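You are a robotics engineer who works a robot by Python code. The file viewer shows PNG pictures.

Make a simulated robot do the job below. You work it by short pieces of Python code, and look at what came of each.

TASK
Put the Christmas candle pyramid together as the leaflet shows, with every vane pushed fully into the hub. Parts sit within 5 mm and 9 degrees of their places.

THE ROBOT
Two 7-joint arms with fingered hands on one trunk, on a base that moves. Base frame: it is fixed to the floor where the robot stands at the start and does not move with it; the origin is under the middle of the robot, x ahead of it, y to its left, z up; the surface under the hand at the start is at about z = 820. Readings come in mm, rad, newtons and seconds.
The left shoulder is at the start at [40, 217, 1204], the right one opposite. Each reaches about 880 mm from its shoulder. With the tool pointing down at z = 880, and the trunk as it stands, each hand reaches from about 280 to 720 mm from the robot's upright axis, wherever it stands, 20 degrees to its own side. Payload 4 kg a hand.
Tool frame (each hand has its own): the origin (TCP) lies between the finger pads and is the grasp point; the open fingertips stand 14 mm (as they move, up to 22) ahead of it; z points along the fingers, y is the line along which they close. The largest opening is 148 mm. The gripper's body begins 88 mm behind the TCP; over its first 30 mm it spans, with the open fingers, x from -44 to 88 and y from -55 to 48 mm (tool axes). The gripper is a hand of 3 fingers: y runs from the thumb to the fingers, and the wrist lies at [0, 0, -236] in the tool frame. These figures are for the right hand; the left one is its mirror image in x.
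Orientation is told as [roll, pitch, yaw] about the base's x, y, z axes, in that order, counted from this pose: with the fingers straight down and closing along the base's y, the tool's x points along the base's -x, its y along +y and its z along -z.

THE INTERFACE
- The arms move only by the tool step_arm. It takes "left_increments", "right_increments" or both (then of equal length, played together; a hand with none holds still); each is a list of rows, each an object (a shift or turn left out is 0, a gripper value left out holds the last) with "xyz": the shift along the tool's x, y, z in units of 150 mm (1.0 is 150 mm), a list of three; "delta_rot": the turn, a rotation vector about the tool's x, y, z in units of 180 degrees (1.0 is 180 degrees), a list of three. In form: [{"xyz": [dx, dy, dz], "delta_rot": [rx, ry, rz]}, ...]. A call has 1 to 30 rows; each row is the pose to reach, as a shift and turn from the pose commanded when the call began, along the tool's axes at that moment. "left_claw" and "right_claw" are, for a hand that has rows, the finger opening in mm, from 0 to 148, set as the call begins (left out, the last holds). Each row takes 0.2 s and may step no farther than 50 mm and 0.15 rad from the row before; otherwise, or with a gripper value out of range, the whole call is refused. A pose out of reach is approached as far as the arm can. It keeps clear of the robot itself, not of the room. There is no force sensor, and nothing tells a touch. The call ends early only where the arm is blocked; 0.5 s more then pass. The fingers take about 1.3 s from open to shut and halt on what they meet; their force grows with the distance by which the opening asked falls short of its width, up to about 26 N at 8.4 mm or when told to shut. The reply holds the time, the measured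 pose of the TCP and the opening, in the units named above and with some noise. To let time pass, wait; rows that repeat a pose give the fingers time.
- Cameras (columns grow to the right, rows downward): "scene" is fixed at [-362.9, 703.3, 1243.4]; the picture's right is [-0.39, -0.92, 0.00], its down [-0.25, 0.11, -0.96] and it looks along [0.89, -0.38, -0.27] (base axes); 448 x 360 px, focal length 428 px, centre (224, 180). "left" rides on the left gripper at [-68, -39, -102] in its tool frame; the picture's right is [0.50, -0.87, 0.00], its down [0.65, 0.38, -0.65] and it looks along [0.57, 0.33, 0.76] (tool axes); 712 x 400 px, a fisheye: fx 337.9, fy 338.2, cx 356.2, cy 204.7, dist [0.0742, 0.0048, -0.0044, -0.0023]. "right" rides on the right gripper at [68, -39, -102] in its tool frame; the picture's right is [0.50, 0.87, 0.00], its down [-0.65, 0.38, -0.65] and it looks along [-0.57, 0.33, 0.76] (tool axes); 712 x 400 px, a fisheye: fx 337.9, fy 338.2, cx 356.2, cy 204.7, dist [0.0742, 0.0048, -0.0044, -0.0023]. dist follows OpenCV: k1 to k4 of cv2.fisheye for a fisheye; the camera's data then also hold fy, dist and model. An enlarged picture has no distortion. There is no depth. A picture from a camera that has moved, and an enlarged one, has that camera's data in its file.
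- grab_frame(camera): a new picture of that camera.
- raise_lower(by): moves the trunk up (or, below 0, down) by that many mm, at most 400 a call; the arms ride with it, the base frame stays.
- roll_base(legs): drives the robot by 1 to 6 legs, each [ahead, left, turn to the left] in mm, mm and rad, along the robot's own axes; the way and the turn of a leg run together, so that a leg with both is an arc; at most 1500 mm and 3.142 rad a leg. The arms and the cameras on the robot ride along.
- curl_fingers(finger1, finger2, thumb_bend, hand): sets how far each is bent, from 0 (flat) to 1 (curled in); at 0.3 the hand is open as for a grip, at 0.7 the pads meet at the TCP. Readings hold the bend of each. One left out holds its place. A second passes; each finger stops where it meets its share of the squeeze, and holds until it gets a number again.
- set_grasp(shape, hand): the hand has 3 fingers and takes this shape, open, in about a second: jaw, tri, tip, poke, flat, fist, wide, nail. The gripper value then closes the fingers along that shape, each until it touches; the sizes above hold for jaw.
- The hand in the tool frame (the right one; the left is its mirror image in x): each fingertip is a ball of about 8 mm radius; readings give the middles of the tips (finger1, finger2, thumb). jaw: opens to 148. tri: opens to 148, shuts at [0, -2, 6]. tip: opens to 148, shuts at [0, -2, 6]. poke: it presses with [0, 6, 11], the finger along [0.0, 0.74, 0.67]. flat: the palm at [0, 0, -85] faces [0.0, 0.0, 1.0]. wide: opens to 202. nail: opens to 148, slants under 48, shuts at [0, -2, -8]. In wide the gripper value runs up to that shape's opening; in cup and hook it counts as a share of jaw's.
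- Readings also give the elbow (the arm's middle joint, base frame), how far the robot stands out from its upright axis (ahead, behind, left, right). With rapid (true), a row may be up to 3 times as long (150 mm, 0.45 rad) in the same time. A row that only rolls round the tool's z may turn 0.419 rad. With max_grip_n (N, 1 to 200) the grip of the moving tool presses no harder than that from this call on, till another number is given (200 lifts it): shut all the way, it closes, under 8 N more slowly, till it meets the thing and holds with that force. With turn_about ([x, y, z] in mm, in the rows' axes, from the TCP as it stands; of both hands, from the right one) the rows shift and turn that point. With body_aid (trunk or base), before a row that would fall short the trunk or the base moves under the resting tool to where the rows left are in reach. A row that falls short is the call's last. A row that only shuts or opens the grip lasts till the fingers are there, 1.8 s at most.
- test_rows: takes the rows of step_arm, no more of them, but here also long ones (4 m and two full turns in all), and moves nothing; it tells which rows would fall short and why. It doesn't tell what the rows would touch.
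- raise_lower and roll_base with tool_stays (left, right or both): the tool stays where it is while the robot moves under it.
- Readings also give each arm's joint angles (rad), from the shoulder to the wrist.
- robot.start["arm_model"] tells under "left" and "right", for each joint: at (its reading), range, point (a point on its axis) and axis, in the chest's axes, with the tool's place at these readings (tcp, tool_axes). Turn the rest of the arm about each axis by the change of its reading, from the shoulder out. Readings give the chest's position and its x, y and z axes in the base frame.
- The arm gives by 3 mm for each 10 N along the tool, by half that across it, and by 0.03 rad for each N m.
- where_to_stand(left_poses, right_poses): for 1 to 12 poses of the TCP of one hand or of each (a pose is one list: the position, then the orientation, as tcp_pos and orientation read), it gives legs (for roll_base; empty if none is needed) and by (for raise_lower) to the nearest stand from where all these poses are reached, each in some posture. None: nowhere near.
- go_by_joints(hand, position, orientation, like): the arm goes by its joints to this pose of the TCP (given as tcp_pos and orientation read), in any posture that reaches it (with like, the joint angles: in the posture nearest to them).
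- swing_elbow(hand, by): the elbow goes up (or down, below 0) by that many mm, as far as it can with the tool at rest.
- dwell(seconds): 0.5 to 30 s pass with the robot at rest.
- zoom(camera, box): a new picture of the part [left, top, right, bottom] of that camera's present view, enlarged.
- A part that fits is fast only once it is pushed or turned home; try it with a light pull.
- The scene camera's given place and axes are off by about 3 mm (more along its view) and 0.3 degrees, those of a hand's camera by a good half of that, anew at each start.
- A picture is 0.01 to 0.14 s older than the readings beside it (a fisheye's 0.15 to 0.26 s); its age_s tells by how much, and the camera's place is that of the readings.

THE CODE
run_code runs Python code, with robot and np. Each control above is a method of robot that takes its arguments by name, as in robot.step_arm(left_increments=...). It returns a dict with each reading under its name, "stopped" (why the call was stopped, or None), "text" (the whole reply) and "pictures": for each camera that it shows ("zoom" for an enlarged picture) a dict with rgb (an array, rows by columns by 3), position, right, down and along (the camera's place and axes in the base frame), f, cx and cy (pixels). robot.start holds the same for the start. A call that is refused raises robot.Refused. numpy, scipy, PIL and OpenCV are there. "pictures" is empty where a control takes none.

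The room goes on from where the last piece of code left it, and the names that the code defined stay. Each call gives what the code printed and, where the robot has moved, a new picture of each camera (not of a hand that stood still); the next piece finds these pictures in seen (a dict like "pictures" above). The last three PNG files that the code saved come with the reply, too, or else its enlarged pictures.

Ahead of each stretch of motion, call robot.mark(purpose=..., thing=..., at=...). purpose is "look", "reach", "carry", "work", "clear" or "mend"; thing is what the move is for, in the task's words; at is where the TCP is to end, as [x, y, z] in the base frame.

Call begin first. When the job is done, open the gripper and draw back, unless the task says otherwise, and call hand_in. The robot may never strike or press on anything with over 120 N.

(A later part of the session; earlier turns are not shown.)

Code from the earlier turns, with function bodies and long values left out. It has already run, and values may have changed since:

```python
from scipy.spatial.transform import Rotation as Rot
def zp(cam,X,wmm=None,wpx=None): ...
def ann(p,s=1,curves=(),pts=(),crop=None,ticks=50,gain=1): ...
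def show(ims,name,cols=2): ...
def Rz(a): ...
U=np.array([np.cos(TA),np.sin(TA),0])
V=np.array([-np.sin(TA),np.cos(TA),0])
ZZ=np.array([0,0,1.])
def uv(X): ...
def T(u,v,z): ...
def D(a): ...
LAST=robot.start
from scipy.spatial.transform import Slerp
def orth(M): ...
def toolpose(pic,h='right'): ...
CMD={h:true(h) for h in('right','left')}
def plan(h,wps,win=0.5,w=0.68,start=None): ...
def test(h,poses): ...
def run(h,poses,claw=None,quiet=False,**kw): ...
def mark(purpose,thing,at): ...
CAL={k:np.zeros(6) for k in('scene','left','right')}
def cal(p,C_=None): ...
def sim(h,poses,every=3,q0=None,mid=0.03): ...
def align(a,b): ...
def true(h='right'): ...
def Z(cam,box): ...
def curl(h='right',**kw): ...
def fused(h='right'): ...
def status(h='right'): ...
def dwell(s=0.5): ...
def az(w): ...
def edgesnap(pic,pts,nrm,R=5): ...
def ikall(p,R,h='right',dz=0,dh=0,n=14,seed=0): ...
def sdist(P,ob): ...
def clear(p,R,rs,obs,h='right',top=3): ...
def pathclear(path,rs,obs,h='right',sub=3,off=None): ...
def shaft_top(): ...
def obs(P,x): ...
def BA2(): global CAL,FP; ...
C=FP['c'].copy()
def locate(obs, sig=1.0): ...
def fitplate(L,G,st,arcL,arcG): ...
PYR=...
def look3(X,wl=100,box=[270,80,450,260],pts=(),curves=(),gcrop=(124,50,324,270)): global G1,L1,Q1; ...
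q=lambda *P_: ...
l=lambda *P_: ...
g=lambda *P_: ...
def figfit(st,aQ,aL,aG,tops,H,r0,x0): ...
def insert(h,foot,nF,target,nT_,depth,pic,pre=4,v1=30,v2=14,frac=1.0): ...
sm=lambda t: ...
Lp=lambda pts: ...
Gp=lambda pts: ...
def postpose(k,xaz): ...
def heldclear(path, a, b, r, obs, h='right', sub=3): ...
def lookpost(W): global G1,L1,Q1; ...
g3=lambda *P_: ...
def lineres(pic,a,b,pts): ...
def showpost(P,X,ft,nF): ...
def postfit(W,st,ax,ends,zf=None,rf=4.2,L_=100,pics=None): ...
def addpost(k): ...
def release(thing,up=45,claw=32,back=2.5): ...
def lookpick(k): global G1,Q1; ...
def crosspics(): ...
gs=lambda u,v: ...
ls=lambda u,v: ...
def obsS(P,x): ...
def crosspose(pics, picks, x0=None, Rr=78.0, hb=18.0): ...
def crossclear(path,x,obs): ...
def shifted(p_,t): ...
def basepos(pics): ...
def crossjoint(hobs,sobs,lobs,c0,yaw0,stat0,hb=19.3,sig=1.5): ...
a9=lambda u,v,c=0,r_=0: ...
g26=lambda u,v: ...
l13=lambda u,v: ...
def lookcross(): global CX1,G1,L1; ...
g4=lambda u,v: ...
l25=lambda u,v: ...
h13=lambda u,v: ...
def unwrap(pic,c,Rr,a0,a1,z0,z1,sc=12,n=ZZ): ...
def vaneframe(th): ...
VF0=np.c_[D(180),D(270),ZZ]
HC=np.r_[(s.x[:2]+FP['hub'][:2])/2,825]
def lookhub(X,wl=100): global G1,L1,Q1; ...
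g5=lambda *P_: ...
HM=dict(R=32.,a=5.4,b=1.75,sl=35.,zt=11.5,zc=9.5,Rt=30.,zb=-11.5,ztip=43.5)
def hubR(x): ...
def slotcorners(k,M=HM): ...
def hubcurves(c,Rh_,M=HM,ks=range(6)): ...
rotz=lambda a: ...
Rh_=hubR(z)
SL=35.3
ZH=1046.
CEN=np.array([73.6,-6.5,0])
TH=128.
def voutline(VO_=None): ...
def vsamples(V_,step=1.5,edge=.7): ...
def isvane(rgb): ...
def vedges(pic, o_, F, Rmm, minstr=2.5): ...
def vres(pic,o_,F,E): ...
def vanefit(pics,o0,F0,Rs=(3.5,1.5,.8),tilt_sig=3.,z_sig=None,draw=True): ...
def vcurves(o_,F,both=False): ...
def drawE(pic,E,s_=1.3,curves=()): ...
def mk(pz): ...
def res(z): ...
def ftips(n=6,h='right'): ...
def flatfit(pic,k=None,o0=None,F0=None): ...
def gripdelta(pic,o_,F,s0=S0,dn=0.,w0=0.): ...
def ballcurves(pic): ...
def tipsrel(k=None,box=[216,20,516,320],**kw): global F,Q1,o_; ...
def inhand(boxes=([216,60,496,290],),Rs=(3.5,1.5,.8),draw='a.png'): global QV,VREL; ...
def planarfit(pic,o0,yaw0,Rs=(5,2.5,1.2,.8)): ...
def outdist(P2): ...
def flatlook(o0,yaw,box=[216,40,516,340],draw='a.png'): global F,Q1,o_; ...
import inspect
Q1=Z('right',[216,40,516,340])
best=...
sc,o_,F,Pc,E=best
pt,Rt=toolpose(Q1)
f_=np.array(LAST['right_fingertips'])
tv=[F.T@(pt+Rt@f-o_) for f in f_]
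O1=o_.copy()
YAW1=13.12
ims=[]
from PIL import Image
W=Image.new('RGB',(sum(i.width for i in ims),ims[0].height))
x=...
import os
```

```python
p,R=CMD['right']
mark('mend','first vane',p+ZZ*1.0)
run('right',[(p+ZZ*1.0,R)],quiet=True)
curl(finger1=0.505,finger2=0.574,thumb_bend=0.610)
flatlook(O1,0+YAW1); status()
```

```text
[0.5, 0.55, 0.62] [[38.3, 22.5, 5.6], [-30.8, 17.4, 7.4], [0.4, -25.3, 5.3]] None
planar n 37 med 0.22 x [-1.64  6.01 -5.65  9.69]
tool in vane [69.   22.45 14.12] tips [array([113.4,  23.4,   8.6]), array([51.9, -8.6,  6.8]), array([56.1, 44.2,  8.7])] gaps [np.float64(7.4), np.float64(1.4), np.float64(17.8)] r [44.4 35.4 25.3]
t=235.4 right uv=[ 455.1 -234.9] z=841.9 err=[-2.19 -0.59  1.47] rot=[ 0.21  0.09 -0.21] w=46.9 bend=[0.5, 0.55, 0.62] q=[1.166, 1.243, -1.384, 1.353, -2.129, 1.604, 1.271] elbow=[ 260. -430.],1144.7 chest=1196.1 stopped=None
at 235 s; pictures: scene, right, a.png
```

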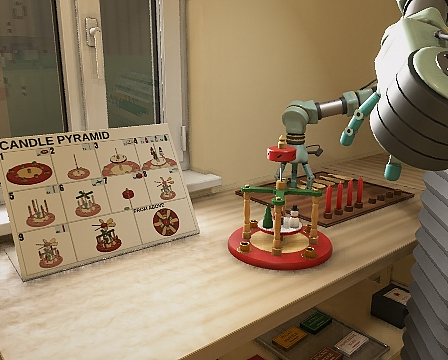

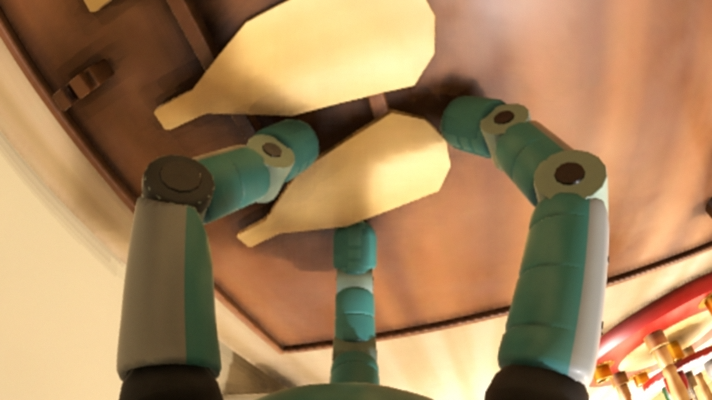

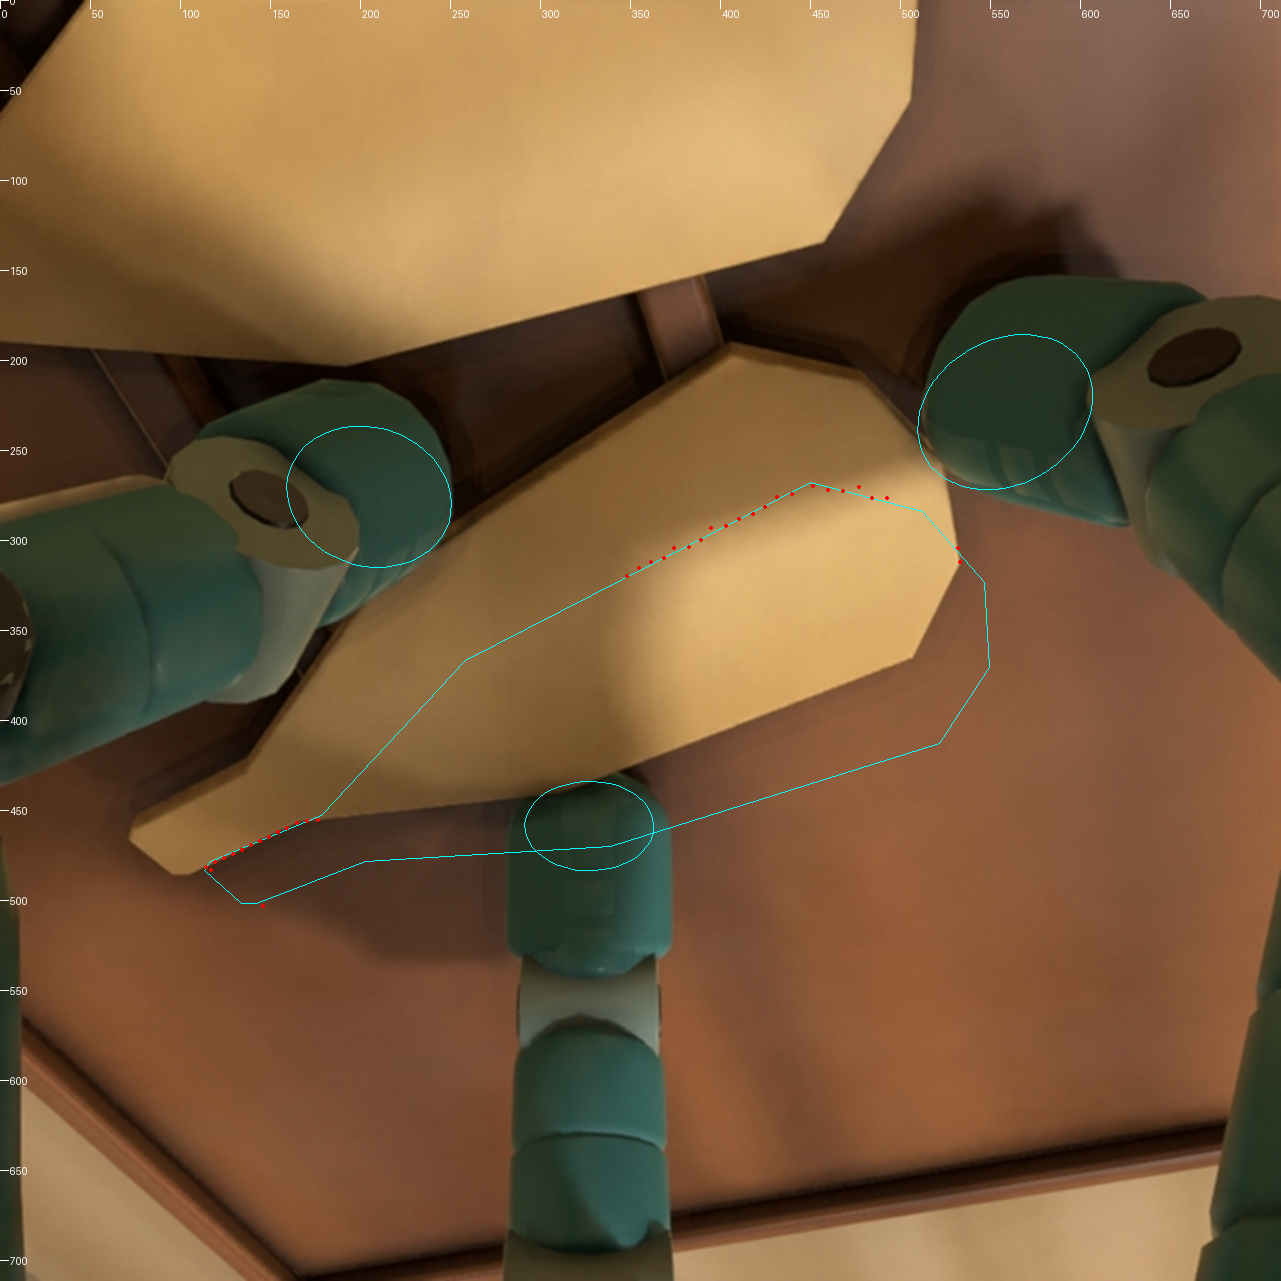

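```python
def pfit(pic,oc,Fc,Rs=(3,1.5,.8),shift=np.zeros(3)):
    # oc,Fc: a previous true pose of a flat vane
    cen=np.array([55,0,0.]); yaw=(az(Fc[:,0])-az(VF0[:,0])+180)%360-180
    return planarfit(pic,oc+Fc@cen-VF0@cen+shift,yaw,Rs=Rs)
def rep(pic,o_,F):
    pt,Rt=toolpose(pic); f_=np.array(LAST['right_fingertips'])
    tv=[F.T@(pt+Rt@f-o_) for f in f_]; print('tool in vane',(F.T@(pt-o_)).round(2),'tips',[t.round(1) for t in tv],'gaps',[float((outdist(t[:2])-8).round(1)) for t in tv],'r',np.hypot(f_[:,0],f_[:,1]).round(1))
F1=Rz(YAW1)@VF0
o_,F,Pc,E=pfit(Q1,O1,F1,Rs=(5,2.5,1.2,.8)); rep(Q1,o_,F)
o2,F2,Pc2,Es=vanefit([Q1],o_,F,tilt_sig=5); rep(Q1,o2,F2)
drawE(Pc2[0],Es[0],1.8,vcurves(o2,F2)+ballcurves(Q1)).save('a.png')
for i in range(4):
    true('right'); print(LAST['right_fingertips'],LAST['right_bend'])
```

```text
planar n 144 med 0.034 x [-0.07  2.13 -0.05 13.44]
tool in vane [68.52  4.84  8.51] tips [array([112.9,   2.9,   3. ]), array([ 49.4, -25. ,   1.2]), array([57. , 27.4,  3.1])] gaps [-0.6, -0.9, 0.9] r [44.4 35.4 25.3]
vanefit n 144 med|r| 0.03 out 2 d [0.03 0.1  0.16] rot [ 0.26  0.01 -0.01]
tool in vane [68.48  4.79  8.33] tips [array([112.9,   2.8,   2.8]), array([ 49.4, -25.1,   1.2]), array([57. , 27.3,  2.8])] gaps [-0.7, -0.8, 0.9] r [44.4 35.4 25.3]
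[[38.3, 22.5, 5.6], [-30.8, 17.4, 7.4], [0.4, -25.3, 5.3]] [0.5, 0.55, 0.62]
[[38.3, 22.5, 5.6], [-30.8, 17.4, 7.4], [0.4, -25.3, 5.3]] [0.5, 0.55, 0.62]
[[38.3, 22.5, 5.6], [-30.8, 17.4, 7.4], [0.4, -25.3, 5.3]] [0.5, 0.55, 0.62]
[[38.3, 22.5, 5.6], [-30.8, 17.4, 7.4], [0.4, -25.3, 5.3]] [0.5, 0.55, 0.62]
at 235 s; pictures: a.png
```

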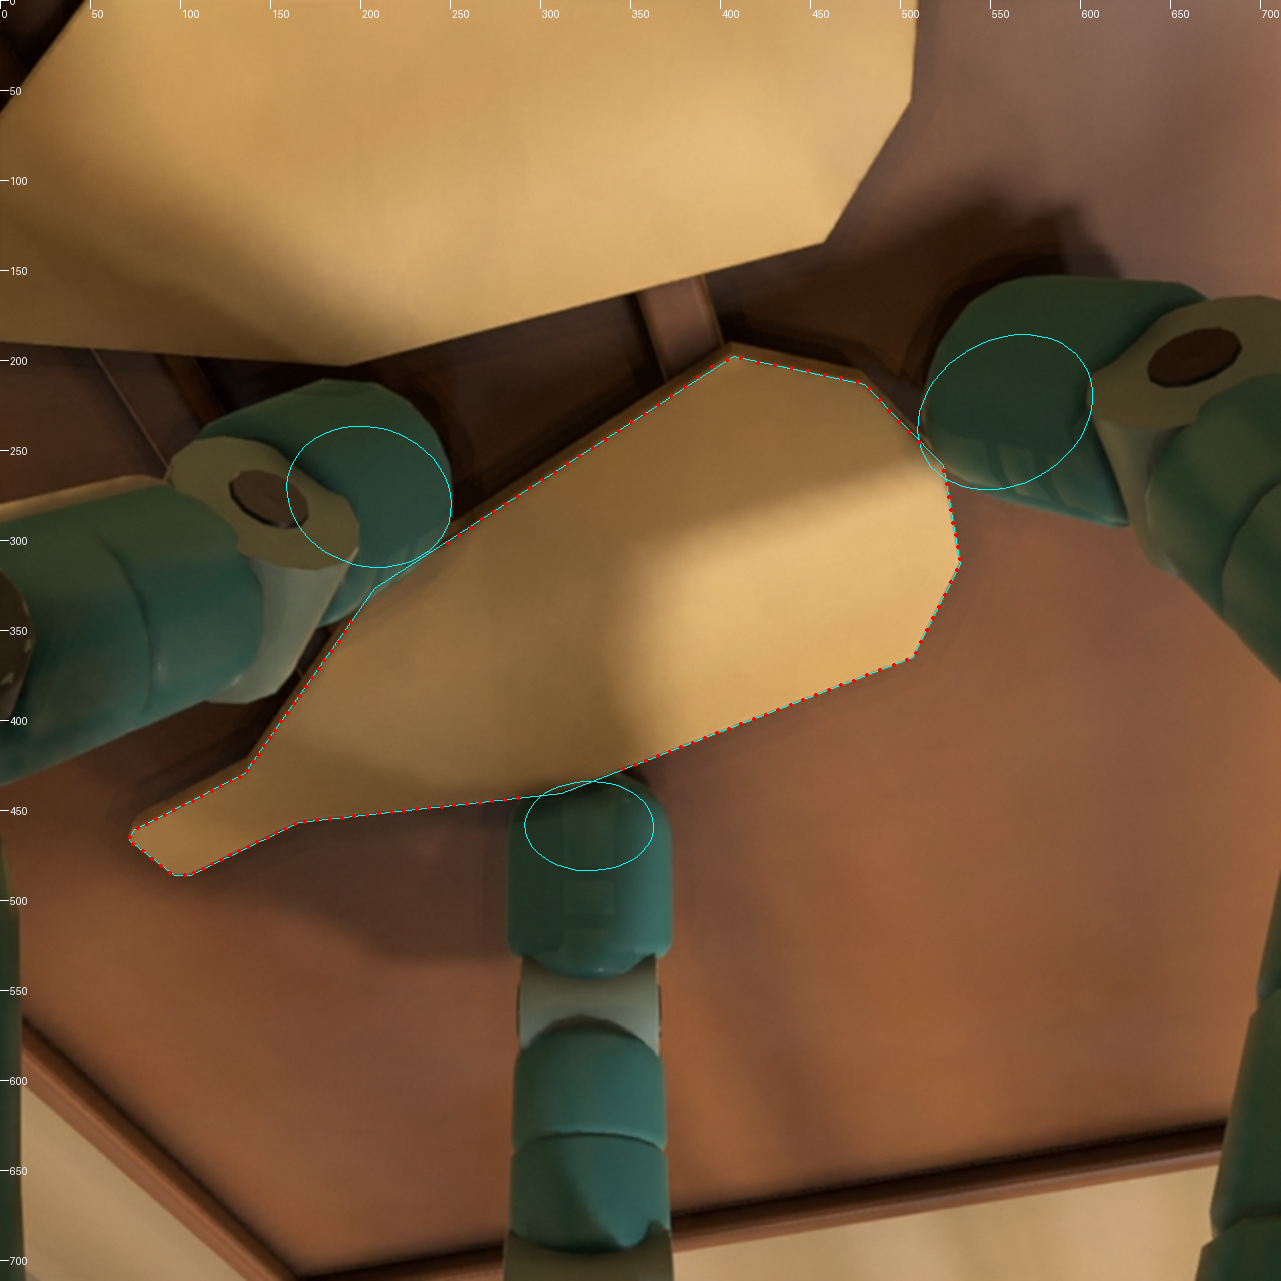

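```python
O1,F1=o2.copy(),F2.copy()
pt,Rt=toolpose(Q1); VREL=(Rt.T@(O1-pt),Rt.T@F1)
p,R=CMD['right']
mark('carry','first vane',p+ZZ*7)
run('right',plan('right',[(p+ZZ*7,R,14)],win=0.3))
o1,F1b=inhand(boxes=([216,40,516,340],)); rep(QV[0],o1,F1b); print('vane z',o1[2],(o1+F1b[:,0]*106)[2], 'was',O1[2])
```

```text
t=236.5 right uv=[ 455.32 -236.19] z=848.1 err=[-1.66 -1.79  0.71] rot=[ 0.05  0.1  -0.19] w=46.9 bend=[0.5, 0.55, 0.62] q=[1.182, 1.244, -1.386, 1.356, -2.138, 1.627, 1.264] elbow=[ 260. -433.],1145.8 chest=1196.1 stopped=None
vanefit n 144 med|r| 0.031 out 0 d [ 0.06  0.09 -0.2 ] rot [ 0.15 -0.02 -0.4 ]
tool in vane [68.39  4.81  8.52] vane rot vs nominal [0.64 0.04 1.69] tips [array([112.8,   3.1,   3. ]), array([ 50.1, -24.5,   1.9]), array([56.8, 27.2,  3. ])]
tool in vane [68.39  4.81  8.52] tips [array([112.8,   3.1,   3. ]), array([ 50.1, -24.5,   1.9]), array([56.8, 27.2,  3. ])] gaps [-0.7, -1.4, 0.8] r [44.4 34.5 25.3]
vane z 839.3012099069921 839.5202421166056 was 833.5967742327636
at 237 s; pictures: scene, right, a.png
```

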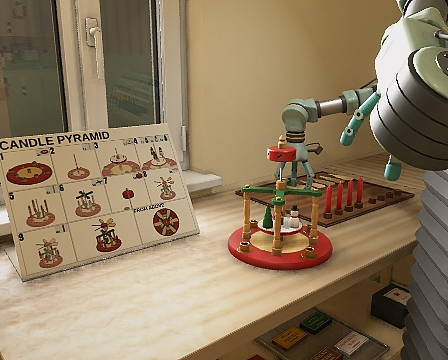

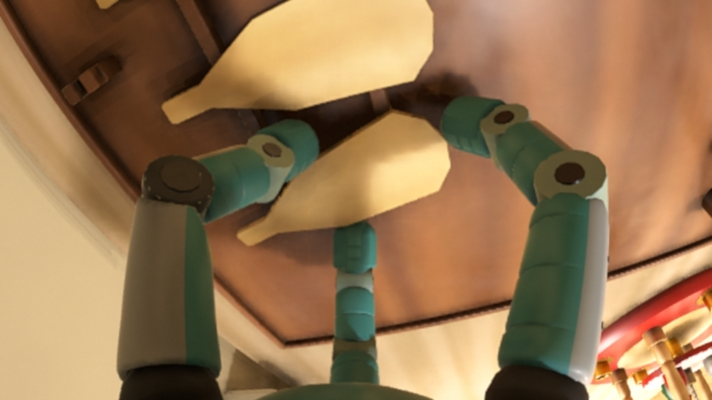

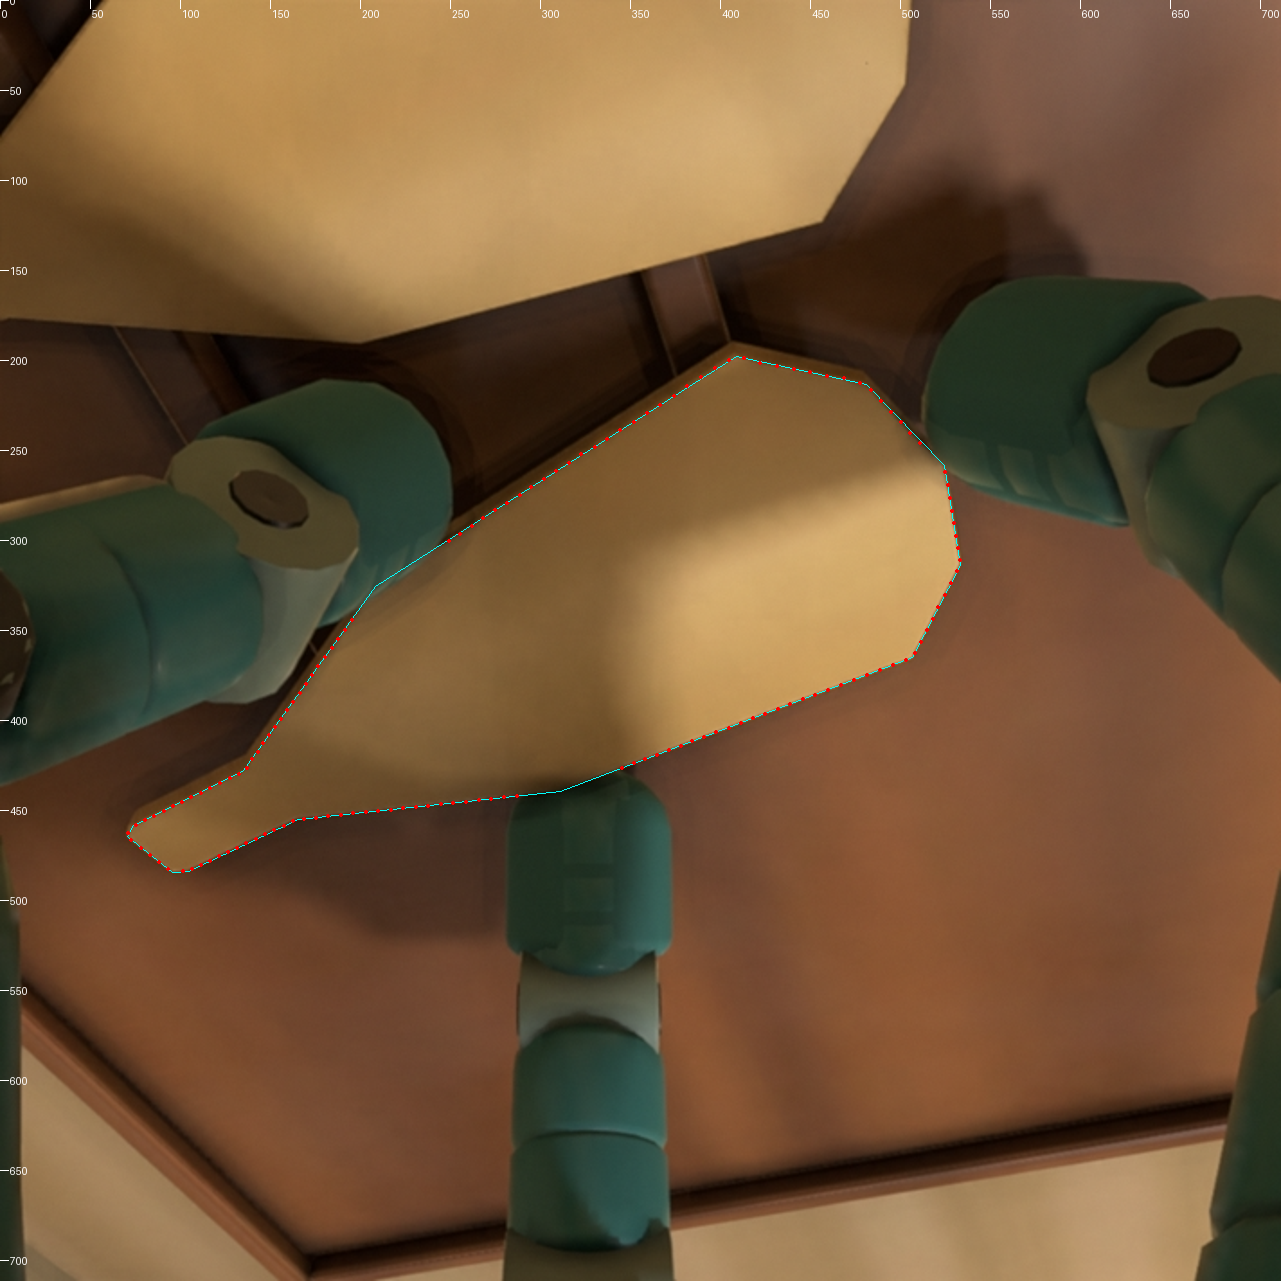

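```python
dwell(2.0)
o1,F1b=inhand(boxes=([216,40,516,340],),draw=None); rep(QV[0],o1,F1b)
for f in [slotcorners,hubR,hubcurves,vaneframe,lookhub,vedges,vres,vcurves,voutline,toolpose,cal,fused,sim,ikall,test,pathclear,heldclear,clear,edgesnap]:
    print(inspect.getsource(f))
print(HM,ZH,TH,SL)
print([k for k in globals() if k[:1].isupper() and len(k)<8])
```

```text
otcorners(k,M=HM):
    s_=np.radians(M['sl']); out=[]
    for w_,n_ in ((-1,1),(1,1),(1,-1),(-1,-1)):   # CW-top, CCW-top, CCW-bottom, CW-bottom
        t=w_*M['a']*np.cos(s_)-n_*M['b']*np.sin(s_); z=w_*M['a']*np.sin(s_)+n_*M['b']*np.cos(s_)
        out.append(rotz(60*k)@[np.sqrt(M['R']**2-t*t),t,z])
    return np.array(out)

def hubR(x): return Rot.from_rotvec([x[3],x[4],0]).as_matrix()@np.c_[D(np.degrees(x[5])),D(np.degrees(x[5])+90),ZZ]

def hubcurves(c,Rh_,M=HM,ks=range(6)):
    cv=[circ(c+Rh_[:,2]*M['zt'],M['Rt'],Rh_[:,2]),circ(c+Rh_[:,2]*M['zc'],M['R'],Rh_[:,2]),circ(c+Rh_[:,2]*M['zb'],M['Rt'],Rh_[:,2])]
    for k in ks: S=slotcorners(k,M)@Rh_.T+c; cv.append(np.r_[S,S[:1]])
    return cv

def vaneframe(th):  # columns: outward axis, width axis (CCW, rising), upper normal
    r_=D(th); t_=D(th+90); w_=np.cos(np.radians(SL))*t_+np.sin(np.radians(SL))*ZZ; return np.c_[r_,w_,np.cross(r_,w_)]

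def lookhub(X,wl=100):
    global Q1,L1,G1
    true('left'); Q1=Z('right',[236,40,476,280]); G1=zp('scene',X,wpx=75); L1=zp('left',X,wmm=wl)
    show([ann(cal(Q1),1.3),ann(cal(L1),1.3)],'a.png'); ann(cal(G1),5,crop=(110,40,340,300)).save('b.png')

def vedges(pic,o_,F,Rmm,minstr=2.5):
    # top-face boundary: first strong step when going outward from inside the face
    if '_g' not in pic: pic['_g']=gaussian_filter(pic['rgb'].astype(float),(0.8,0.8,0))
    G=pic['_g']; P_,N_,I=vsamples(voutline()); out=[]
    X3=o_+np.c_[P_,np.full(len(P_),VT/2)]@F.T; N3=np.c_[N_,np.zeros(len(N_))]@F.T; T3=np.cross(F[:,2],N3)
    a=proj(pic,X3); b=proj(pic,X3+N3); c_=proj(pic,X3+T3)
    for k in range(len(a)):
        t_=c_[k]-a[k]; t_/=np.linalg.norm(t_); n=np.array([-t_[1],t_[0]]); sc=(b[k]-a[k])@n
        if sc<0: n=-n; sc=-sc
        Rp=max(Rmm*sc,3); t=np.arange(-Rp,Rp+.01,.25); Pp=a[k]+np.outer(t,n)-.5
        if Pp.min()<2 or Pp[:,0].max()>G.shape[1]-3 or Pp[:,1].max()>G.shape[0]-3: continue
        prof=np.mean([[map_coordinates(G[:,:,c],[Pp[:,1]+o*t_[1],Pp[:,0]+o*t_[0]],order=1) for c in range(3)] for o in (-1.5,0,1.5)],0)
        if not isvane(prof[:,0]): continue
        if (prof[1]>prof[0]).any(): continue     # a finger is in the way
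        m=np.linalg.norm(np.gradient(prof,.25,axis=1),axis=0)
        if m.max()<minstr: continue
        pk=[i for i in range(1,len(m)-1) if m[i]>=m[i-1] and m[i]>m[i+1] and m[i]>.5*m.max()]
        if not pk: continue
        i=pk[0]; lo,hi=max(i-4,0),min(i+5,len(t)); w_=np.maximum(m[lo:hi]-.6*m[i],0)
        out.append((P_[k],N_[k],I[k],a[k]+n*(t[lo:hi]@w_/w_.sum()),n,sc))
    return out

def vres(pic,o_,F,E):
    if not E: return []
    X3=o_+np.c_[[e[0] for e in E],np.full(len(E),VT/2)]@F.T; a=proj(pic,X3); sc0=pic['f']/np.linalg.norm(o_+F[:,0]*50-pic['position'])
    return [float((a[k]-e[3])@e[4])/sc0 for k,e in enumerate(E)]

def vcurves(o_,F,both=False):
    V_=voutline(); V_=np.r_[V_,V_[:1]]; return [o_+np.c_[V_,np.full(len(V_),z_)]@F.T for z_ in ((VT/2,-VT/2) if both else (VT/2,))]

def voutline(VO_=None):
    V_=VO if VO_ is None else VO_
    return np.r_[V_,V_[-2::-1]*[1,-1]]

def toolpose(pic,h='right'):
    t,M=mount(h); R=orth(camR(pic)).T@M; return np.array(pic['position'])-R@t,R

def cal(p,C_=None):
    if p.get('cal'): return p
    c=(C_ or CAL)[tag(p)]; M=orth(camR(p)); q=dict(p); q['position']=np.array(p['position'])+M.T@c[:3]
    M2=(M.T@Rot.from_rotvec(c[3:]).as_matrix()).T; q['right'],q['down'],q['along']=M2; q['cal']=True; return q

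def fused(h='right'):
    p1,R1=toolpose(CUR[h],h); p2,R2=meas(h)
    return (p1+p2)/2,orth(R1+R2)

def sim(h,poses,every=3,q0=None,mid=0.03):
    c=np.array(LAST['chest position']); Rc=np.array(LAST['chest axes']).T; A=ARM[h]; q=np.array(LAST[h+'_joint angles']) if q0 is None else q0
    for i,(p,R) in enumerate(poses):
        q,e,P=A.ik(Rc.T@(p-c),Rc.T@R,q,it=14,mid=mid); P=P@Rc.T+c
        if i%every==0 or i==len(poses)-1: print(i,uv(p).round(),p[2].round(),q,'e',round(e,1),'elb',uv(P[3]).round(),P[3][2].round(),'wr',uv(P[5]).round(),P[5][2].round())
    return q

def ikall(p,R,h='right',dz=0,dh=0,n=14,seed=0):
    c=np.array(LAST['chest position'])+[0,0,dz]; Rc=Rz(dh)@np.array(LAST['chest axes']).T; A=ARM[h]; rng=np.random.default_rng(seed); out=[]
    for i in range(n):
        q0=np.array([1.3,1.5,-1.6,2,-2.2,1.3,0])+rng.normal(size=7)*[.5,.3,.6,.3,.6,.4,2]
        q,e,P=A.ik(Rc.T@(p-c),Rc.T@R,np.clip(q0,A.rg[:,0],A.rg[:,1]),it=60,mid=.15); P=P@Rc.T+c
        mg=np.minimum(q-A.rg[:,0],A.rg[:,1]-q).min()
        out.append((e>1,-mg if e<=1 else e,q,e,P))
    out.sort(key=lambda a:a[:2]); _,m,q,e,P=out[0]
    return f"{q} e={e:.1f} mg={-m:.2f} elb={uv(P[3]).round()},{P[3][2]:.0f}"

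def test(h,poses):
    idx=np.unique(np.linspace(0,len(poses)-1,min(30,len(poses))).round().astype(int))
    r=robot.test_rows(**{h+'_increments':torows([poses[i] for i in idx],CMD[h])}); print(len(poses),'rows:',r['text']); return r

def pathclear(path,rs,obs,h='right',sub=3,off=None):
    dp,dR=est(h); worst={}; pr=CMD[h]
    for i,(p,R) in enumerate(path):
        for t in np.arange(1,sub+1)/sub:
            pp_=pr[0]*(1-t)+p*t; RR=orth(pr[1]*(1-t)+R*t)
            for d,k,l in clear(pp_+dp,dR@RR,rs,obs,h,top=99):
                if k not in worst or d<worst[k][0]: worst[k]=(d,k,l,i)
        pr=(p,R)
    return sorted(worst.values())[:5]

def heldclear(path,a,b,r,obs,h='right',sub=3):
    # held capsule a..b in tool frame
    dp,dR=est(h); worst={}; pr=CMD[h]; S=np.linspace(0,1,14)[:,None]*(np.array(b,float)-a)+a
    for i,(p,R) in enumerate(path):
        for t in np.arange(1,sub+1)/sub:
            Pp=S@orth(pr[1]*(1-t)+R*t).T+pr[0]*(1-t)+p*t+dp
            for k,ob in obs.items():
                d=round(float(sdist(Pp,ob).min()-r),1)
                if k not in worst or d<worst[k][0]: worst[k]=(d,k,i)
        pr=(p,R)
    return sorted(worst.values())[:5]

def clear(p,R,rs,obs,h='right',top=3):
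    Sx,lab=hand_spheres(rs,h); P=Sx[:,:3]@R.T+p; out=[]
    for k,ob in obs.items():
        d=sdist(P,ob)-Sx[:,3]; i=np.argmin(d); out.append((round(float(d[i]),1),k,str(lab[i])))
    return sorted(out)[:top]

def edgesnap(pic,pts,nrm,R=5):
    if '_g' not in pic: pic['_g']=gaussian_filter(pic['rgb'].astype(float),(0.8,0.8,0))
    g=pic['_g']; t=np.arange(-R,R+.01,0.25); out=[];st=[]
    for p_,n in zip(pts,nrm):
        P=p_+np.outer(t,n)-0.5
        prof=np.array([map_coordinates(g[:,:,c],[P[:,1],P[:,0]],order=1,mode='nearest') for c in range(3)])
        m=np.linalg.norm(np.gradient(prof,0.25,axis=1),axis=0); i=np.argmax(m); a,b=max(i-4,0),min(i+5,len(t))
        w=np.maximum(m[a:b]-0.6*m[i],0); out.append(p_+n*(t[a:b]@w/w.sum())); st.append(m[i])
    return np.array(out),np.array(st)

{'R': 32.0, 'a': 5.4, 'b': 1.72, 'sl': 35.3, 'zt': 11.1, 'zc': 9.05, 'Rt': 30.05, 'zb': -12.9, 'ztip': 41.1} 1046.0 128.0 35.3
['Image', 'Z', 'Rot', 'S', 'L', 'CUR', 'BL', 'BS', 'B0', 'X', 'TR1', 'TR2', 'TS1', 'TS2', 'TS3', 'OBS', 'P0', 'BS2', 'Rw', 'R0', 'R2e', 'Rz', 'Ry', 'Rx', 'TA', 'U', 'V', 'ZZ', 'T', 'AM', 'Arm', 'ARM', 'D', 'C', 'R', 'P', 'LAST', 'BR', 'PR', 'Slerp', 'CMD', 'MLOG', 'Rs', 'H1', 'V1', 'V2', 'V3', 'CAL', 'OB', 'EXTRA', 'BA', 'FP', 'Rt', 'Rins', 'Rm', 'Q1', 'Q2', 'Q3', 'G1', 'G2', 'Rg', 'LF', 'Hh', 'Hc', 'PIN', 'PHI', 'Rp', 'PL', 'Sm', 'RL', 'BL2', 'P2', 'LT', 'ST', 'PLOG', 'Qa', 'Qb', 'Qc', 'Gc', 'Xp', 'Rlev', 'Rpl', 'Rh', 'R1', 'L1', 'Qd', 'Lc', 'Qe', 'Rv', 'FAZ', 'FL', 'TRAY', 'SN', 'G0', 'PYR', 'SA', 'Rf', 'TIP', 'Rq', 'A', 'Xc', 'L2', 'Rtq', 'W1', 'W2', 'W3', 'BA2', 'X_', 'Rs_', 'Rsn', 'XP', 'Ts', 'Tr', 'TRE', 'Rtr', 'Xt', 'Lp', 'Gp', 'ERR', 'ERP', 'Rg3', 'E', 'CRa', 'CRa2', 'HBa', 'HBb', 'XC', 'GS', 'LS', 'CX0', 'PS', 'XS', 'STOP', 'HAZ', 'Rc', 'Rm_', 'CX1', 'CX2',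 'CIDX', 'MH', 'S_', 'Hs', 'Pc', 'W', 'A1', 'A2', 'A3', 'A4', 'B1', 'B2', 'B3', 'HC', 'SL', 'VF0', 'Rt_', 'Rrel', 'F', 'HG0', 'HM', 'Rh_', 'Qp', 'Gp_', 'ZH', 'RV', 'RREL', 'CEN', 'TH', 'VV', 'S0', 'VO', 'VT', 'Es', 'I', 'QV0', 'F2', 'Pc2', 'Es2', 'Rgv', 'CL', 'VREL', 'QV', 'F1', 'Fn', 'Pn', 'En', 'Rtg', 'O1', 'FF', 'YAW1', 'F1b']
at 239 s; pictures: scene, 640_zoom.png
```

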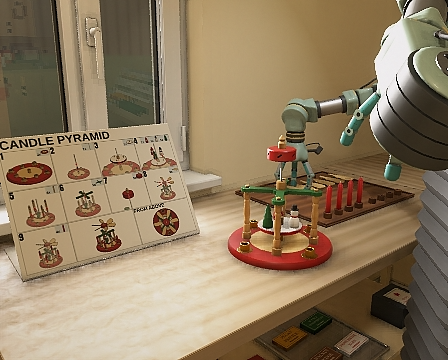

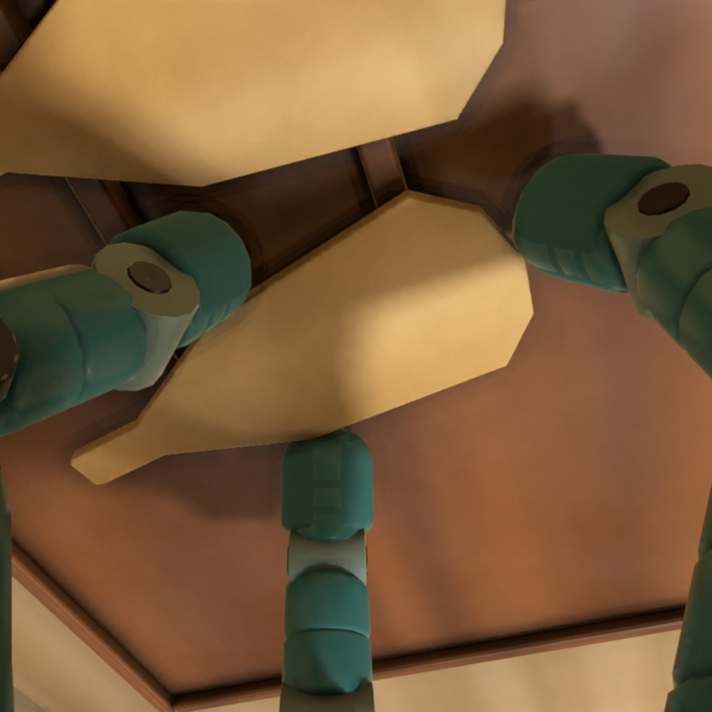

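```python
o1,F1b=inhand(boxes=([216,40,516,340],),draw=None); rep(QV[0],o1,F1b)
print('HC',HC, 'CEN',CEN, 'Rh_',Rh_, 'CAL',CAL)
Hc0=np.r_[C[:2],ZH]
true('left'); G1=zp('scene',Hc0+ZZ*8,wpx=75); L1=zp('left',Hc0+ZZ*8,wmm=110)
Rh0=hubR([0,0,0,0,0,np.radians(127)])
a=ann(cal(L1),1.3,hubcurves(Hc0,Rh0,ks=(0,1,2))); b=ann(cal(G1),3.6,hubcurves(Hc0,Rh0,ks=(5,0,1)),crop=(100,50,350,307))
show([a,b],'a.png')
```

```text
vanefit n 142 med|r| 0.03 out 1 d [-0.  0.  0.] rot [-0.   -0.01  0.  ]
tool in vane [68.4   4.81  8.49] vane rot vs nominal [0.69 0.01 1.7 ] tips [array([112.8,   3.1,   2.9]), array([ 50.1, -24.5,   1.9]), array([56.8, 27.2,  2.9])]
tool in vane [68.4   4.81  8.49] tips [array([112.8,   3.1,   2.9]), array([ 50.1, -24.5,   1.9]), array([56.8, 27.2,  2.9])] gaps [-0.7, -1.4, 0.8] r [44.4 34.5 25.3]
HC [ 678.76 -129.17  825.  ] CEN [73.6 -6.5  0. ] Rh_ [[-0.66 -0.75  0.  ]
 [ 0.75 -0.66 -0.01]
 [ 0.01 -0.01  1.  ]] CAL {'scene': array([ 1.29, -0.7 ,  1.78,  0.  , -0.  , -0.  ]), 'left': array([-0.11, -0.62, -0.85,  0.  , -0.  ,  0.  ]), 'right': array([ 0.32, -0.88, -1.16, -0.  , -0.  , -0.  ])}
at 239 s; pictures: a.png
```

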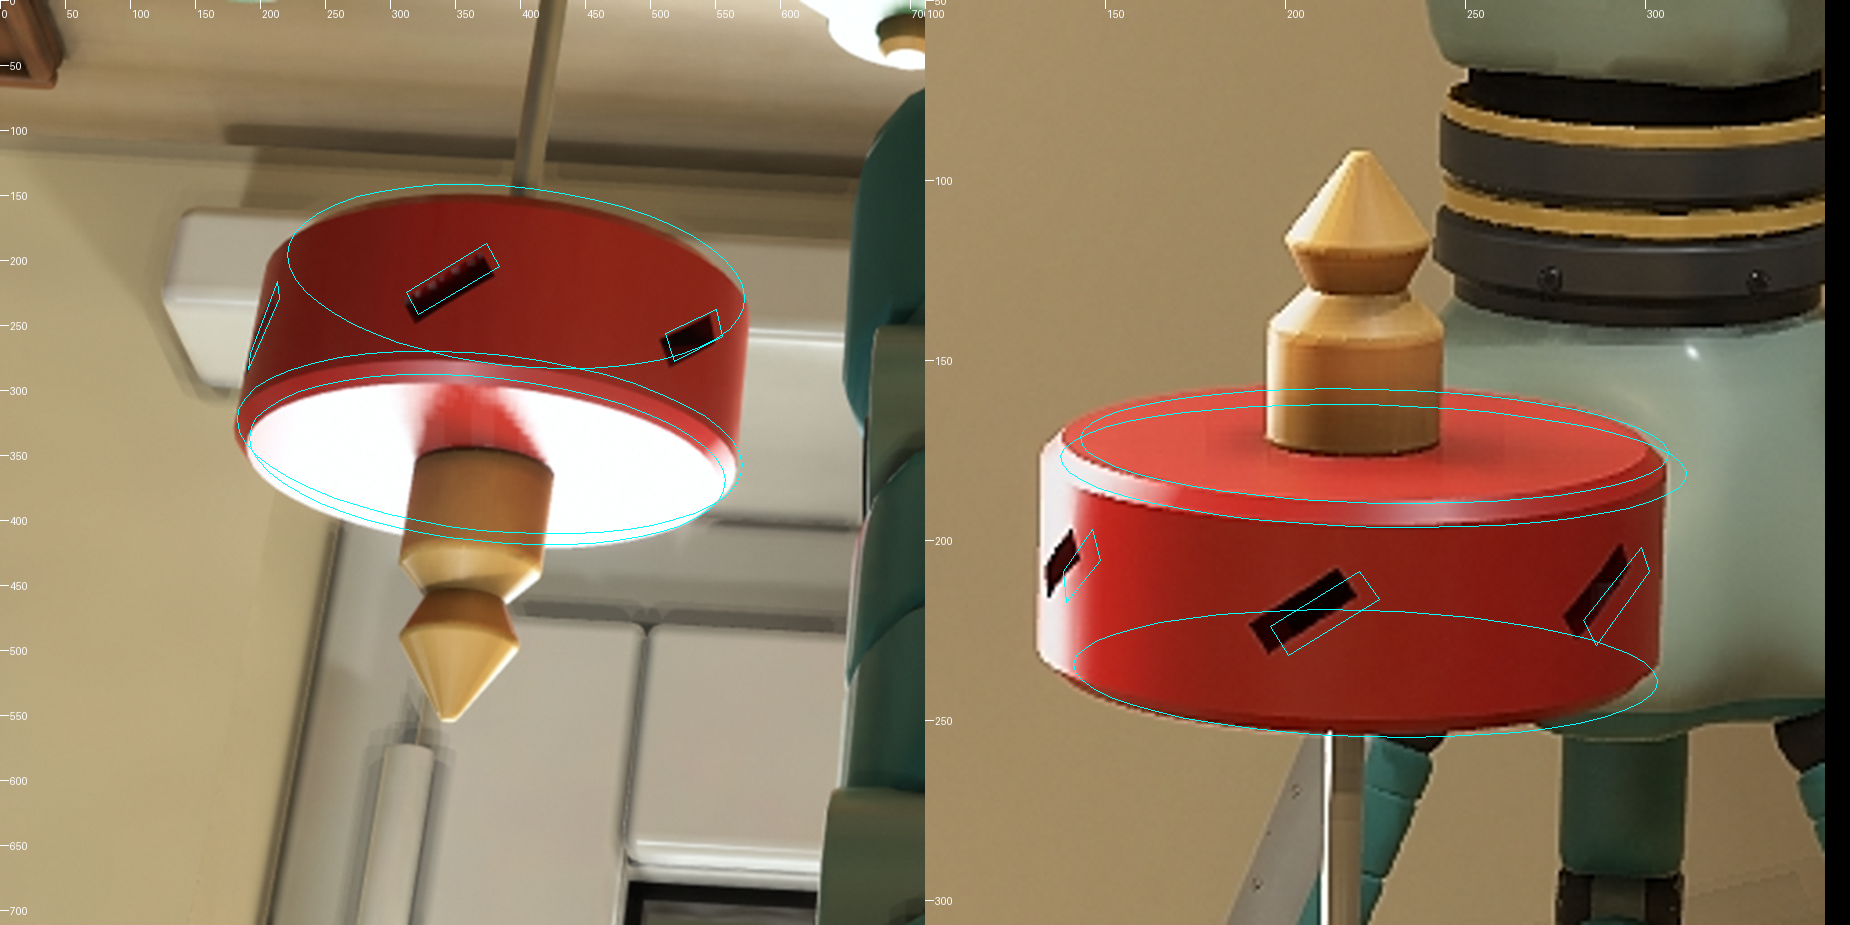

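```python
HUB=Hc0+D(44)*2.0; TH=127.0
def vtool(gap,th=None,hub=None,dw=0,dn=0):
    th=TH if th is None else th; hub=HUB if hub is None else hub
    F=vaneframe(th); o=hub+F@[32+gap,dw,dn]; Rt=F@VREL[1].T; return o-Rt@VREL[0],Rt
def vanepts(p,R):
    V_=voutline(); V_=np.r_[V_,(V_+np.roll(V_,1,0))/2]; return (VREL[0]+np.c_[V_,np.zeros(len(V_))]@VREL[1].T)@R.T+p
def vclear(path,obs,sub=3):
    worst={}; pr=CMD['right']
    for i,(p,R) in enumerate(path):
        for t in np.arange(1,sub+1)/sub:
            Pp=vanepts(pr[0]*(1-t)+p*t,orth(pr[1]*(1-t)+R*t))
            for k,ob in obs.items():
                d=round(float(sdist(Pp,ob).min()-1.5),1)
                if k not in worst or d<worst[k][0]: worst[k]=(d,k,i)
        pr=(p,R)
    return sorted(worst.values())[:4]
p,R=CMD['right']; pe,Re=vtool(12)
sl=Slerp([0,1],Rot.from_matrix([R,Re])); Ri=lambda t: sl(t).as_matrix()
print(uv(pe),pe[2],np.degrees(np.linalg.norm(Rot.from_matrix(Re@R.T).as_rotvec())))
path=plan('right',[(p+ZZ*45,R,110),(T(350,-95,1075),Ri(.35),220),(T(215,62,1142),Ri(.75),220),(pe+ZZ*72+D(TH)*6,Re,200),(pe,Re,90)],win=0.6)
sim('right',path); test('right',path)
print(pathclear(path,[44.4,34.5,25.3],PYR)); print(vclear(path,PYR)); print(PYR.keys())
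```

```text
[115.72 189.33] 1055.707572119293 73.80066483691546
0 [ 457. -235.] 851.0 [ 1.19  1.23 -1.4   1.33 -2.14  1.63  1.25] e 0.0 elb [ 263. -427.] 1146.0 wr [ 457. -235.] 1087.0
3 [ 445. -219.] 909.0 [ 1.35  1.24 -1.43  1.42 -2.22  1.84  1.28] e 0.0 elb [ 267. -425.] 1168.0 wr [ 447. -214.] 1144.0
6 [ 393. -151.] 1002.0 [ 1.63  1.09 -1.53  1.51 -2.34  2.25  1.49] e 0.0 elb [ 284. -372.] 1209.0 wr [ 407. -123.] 1235.0
9 [330. -73.] 1082.0 [ 1.85  0.84 -1.67  1.44 -2.3   2.53  1.72] e 0.0 elb [ 285. -287.] 1267.0 wr [363. -22.] 1310.0
12 [250.  22.] 1125.0 [ 1.91  0.52 -1.73  1.22 -2.17  2.67  2.01] e 0.0 elb [ 258. -180.] 1302.0 wr [310.  91.] 1341.0
15 [173. 116.] 1136.0 [ 1.9   0.19 -1.82  0.87 -2.03  2.75  2.18] e 0.0 elb [198. -76.] 1308.0 wr [260. 195.] 1340.0
18 [117. 188.] 1116.0 [ 1.87 -0.26 -2.54  0.24 -1.87  2.83  1.37] e 244.0 elb [86. 26.] 1275.0 wr [204. 275.] 1325.0
21 [115. 190.] 1068.0 [ 1.81 -0.15 -2.26  0.45 -1.52  2.62  2.26] e 0.0 elb [119.  11.] 1261.0 wr [222. 271.] 1262.0
23 [116. 189.] 1056.0 [ 1.78 -0.13 -2.2   0.48 -1.54  2.56  2.33] e 0.0 elb [125.   8.] 1256.0 wr [223. 270.] 1250.0
24 rows: every row is in reach
right fingertips at the last pose, as now bent (base frame): [[322.0, 312.0, 1052.0], [385.0, 290.0, 1035.0], [354.0, 261.0, 1065.0]]
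[(25.8, 'knob', 'f2t', 15), (48.9, 'hub', 'f2t', 16), (57.5, 'shaft', 'f2t', 15), (63.1, 'ten2', 'f2t', 23), (68.0, 'xarm130', 'f2t', 23)]
[(9.8, 'hub', 23), (26.8, 'knob', 17), (39.3, 'shaft', 23), (67.5, 'xboss', 23)]
dict_keys(['shaft', 'boss', 'plate', 'santa', 'snow', 'tree', 'treetip', 'tree2', 'w0', 'b0', 'w1', 'b1', 'w2', 'b2', 'w3', 'b3', 'post2', 'ten2', 'post1', 'ten1', 'post3', 'ten3', 'post0', 'ten0', 'xboss', 'xarm40', 'xarm130', 'hub', 'knob'])
at 239 s; pictures: scene
```

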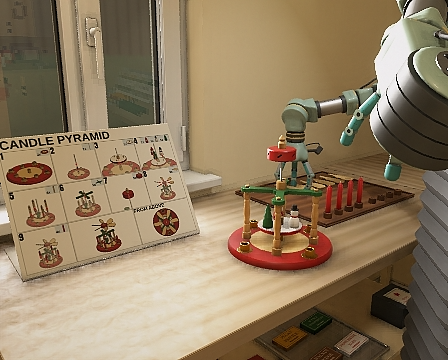

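```python
def carrypath(gap=12,zo=1138):
    p,R=CMD['right']; pe,Re=vtool(gap)
    Rv=Rz(0)@align(Re[:,2],-ZZ)@Re   # same heading, no roll
    s1=Slerp([0,1],Rot.from_matrix([R,Rv])); s2=Slerp([0,1],Rot.from_matrix([Rv,Re]))
    Rm_=lambda a,b: (s2(b).as_matrix()@Rv.T)@s1(a).as_matrix()
    return plan('right',[(p+ZZ*45,R,110),(T(350,-95,1075),Rm_(.5,.1),220),(T(215,62,zo),Rm_(.9,.35),220),(pe+ZZ*66+D(TH)*2,Rm_(1,.6),190),(pe+ZZ*15,Re,110),(pe,Re,60)],win=0.6)
path=carrypath()
sim('right',path,every=2); test('right',path)
print(pathclear(path,[44.4,34.5,25.3],PYR)); print(vclear(path,PYR))
```

```text
0 [ 457. -235.] 851.0 [ 1.19  1.23 -1.4   1.33 -2.14  1.63  1.25] e 0.0 elb [ 263. -427.] 1146.0 wr [ 457. -235.] 1087.0
2 [ 455. -231.] 881.0 [ 1.27  1.25 -1.41  1.37 -2.17  1.72  1.25] e 0.0 elb [ 264. -430.] 1158.0 wr [ 455. -231.] 1117.0
4 [ 431. -201.] 937.0 [ 1.41  1.23 -1.42  1.49 -2.24  1.92  1.41] e 0.0 elb [ 268. -423.] 1176.0 wr [ 434. -198.] 1172.0
6 [ 395. -153.] 999.0 [ 1.56  1.16 -1.44  1.58 -2.3   2.15  1.66] e 0.0 elb [ 278. -396.] 1199.0 wr [ 401. -148.] 1234.0
8 [ 357. -104.] 1057.0 [ 1.71  1.04 -1.46  1.61 -2.32  2.33  1.9 ] e 0.0 elb [ 286. -355.] 1228.0 wr [367. -95.] 1292.0
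10 [308. -47.] 1094.0 [ 1.78  0.87 -1.47  1.59 -2.29  2.44  2.18] e 0.0 elb [ 288. -296.] 1254.0 wr [327. -30.] 1329.0
12 [254.  16.] 1120.0 [ 1.81  0.67 -1.46  1.5  -2.24  2.51  2.46] e 0.0 elb [ 278. -227.] 1272.0 wr [285.  41.] 1352.0
14 [203.  77.] 1133.0 [ 1.82  0.47 -1.45  1.35 -2.2   2.54  2.66] e 0.0 elb [ 255. -158.] 1283.0 wr [246. 110.] 1363.0
16 [157. 136.] 1129.0 [ 1.81  0.27 -1.48  1.15 -2.15  2.53  2.73] e 0.0 elb [219. -92.] 1284.0 wr [212. 178.] 1354.0
18 [122. 181.] 1113.0 [ 1.8   0.08 -1.56  0.87 -2.09  2.55  2.67] e 0.0 elb [175. -38.] 1280.0 wr [195. 236.] 1330.0
20 [115. 190.] 1078.0 [ 1.76 -0.05 -1.76  0.59 -2.    2.65  2.41] e 0.0 elb [144.  -6.] 1259.0 wr [214. 264.] 1279.0
22 [116. 189.] 1058.0 [ 1.73 -0.1  -1.88  0.48 -1.96  2.71  2.28] e 0.0 elb [132.   6.] 1243.0 wr [223. 270.] 1252.0
23 [116. 189.] 1056.0 [ 1.72 -0.09 -1.88  0.48 -1.94  2.69  2.3 ] e 0.0 elb [133.   5.] 1243.0 wr [223. 270.] 1250.0
24 rows: every row is in reach
right fingertips at the last pose, as now bent (base frame): [[322.0, 312.0, 1052.0], [385.0, 290.0, 1035.0], [354.0, 261.0, 1065.0]]
[(28.2, 'knob', 'f2t', 16), (49.8, 'hub', 'f2t', 17), (59.8, 'shaft', 'f2t', 16), (63.1, 'ten2', 'f2t', 23), (68.0, 'xarm130', 'f2t', 23)]
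[(9.8, 'hub', 21), (21.9, 'knob', 18), (39.3, 'shaft', 22), (67.5, 'xboss', 23)]
at 239 s; pictures: scene
```

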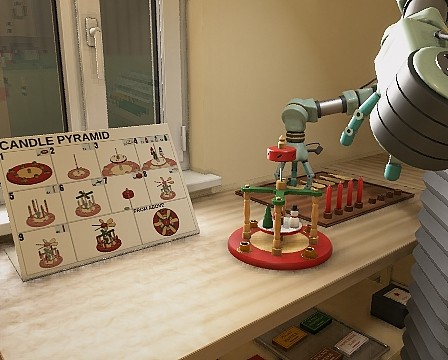

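```python
mark('carry','first vane',path[-1][0])
run('right',path)
def lookslot(wl=70,wq=60,draw=True):
    global Q1,L1,G1
    X=HUB+D(TH)*34
    true('left'); true('right'); G1=zp('scene',X,wpx=75); L1=zp('left',X,wmm=wl); Q1=zp('right',X,wmm=wq)
    if draw: show([ann(cal(Q1),1.3),ann(cal(L1),1.3)],'a.png'); ann(cal(G1),5,crop=(110,40,340,300)).save('b.png')
o1,F1b=inhand(boxes=([216,40,516,340],),draw='c.png')
lookslot(110,90)
```

```text
t=243.9 right uv=[114.17 192.68] z=1059.0 err=[-2.33  2.87  3.29] rot=[ 0.18 -0.03  0.1 ] w=46.9 bend=[0.5, 0.55, 0.62] q=[1.7, -0.051, -1.684, 0.569, -2.138, 2.742, 2.339] elbow=[145.  -1.],1237.6 chest=1195.4 stopped=None
vanefit n 70 med|r| 0.041 out 13 d [-0.24  0.17  0.15] rot [-0.18 -0.78  0.28]
tool in vane [68.78  4.54  8.16] vane rot vs nominal [ 0.52 -0.77  1.98] tips [array([113.1,   2.6,   2. ]), array([ 50.2, -24.7,   1.8]), array([57.2, 27. ,  2.8])]
at 244 s; pictures: scene, right, c.png, a.png, b.png
```

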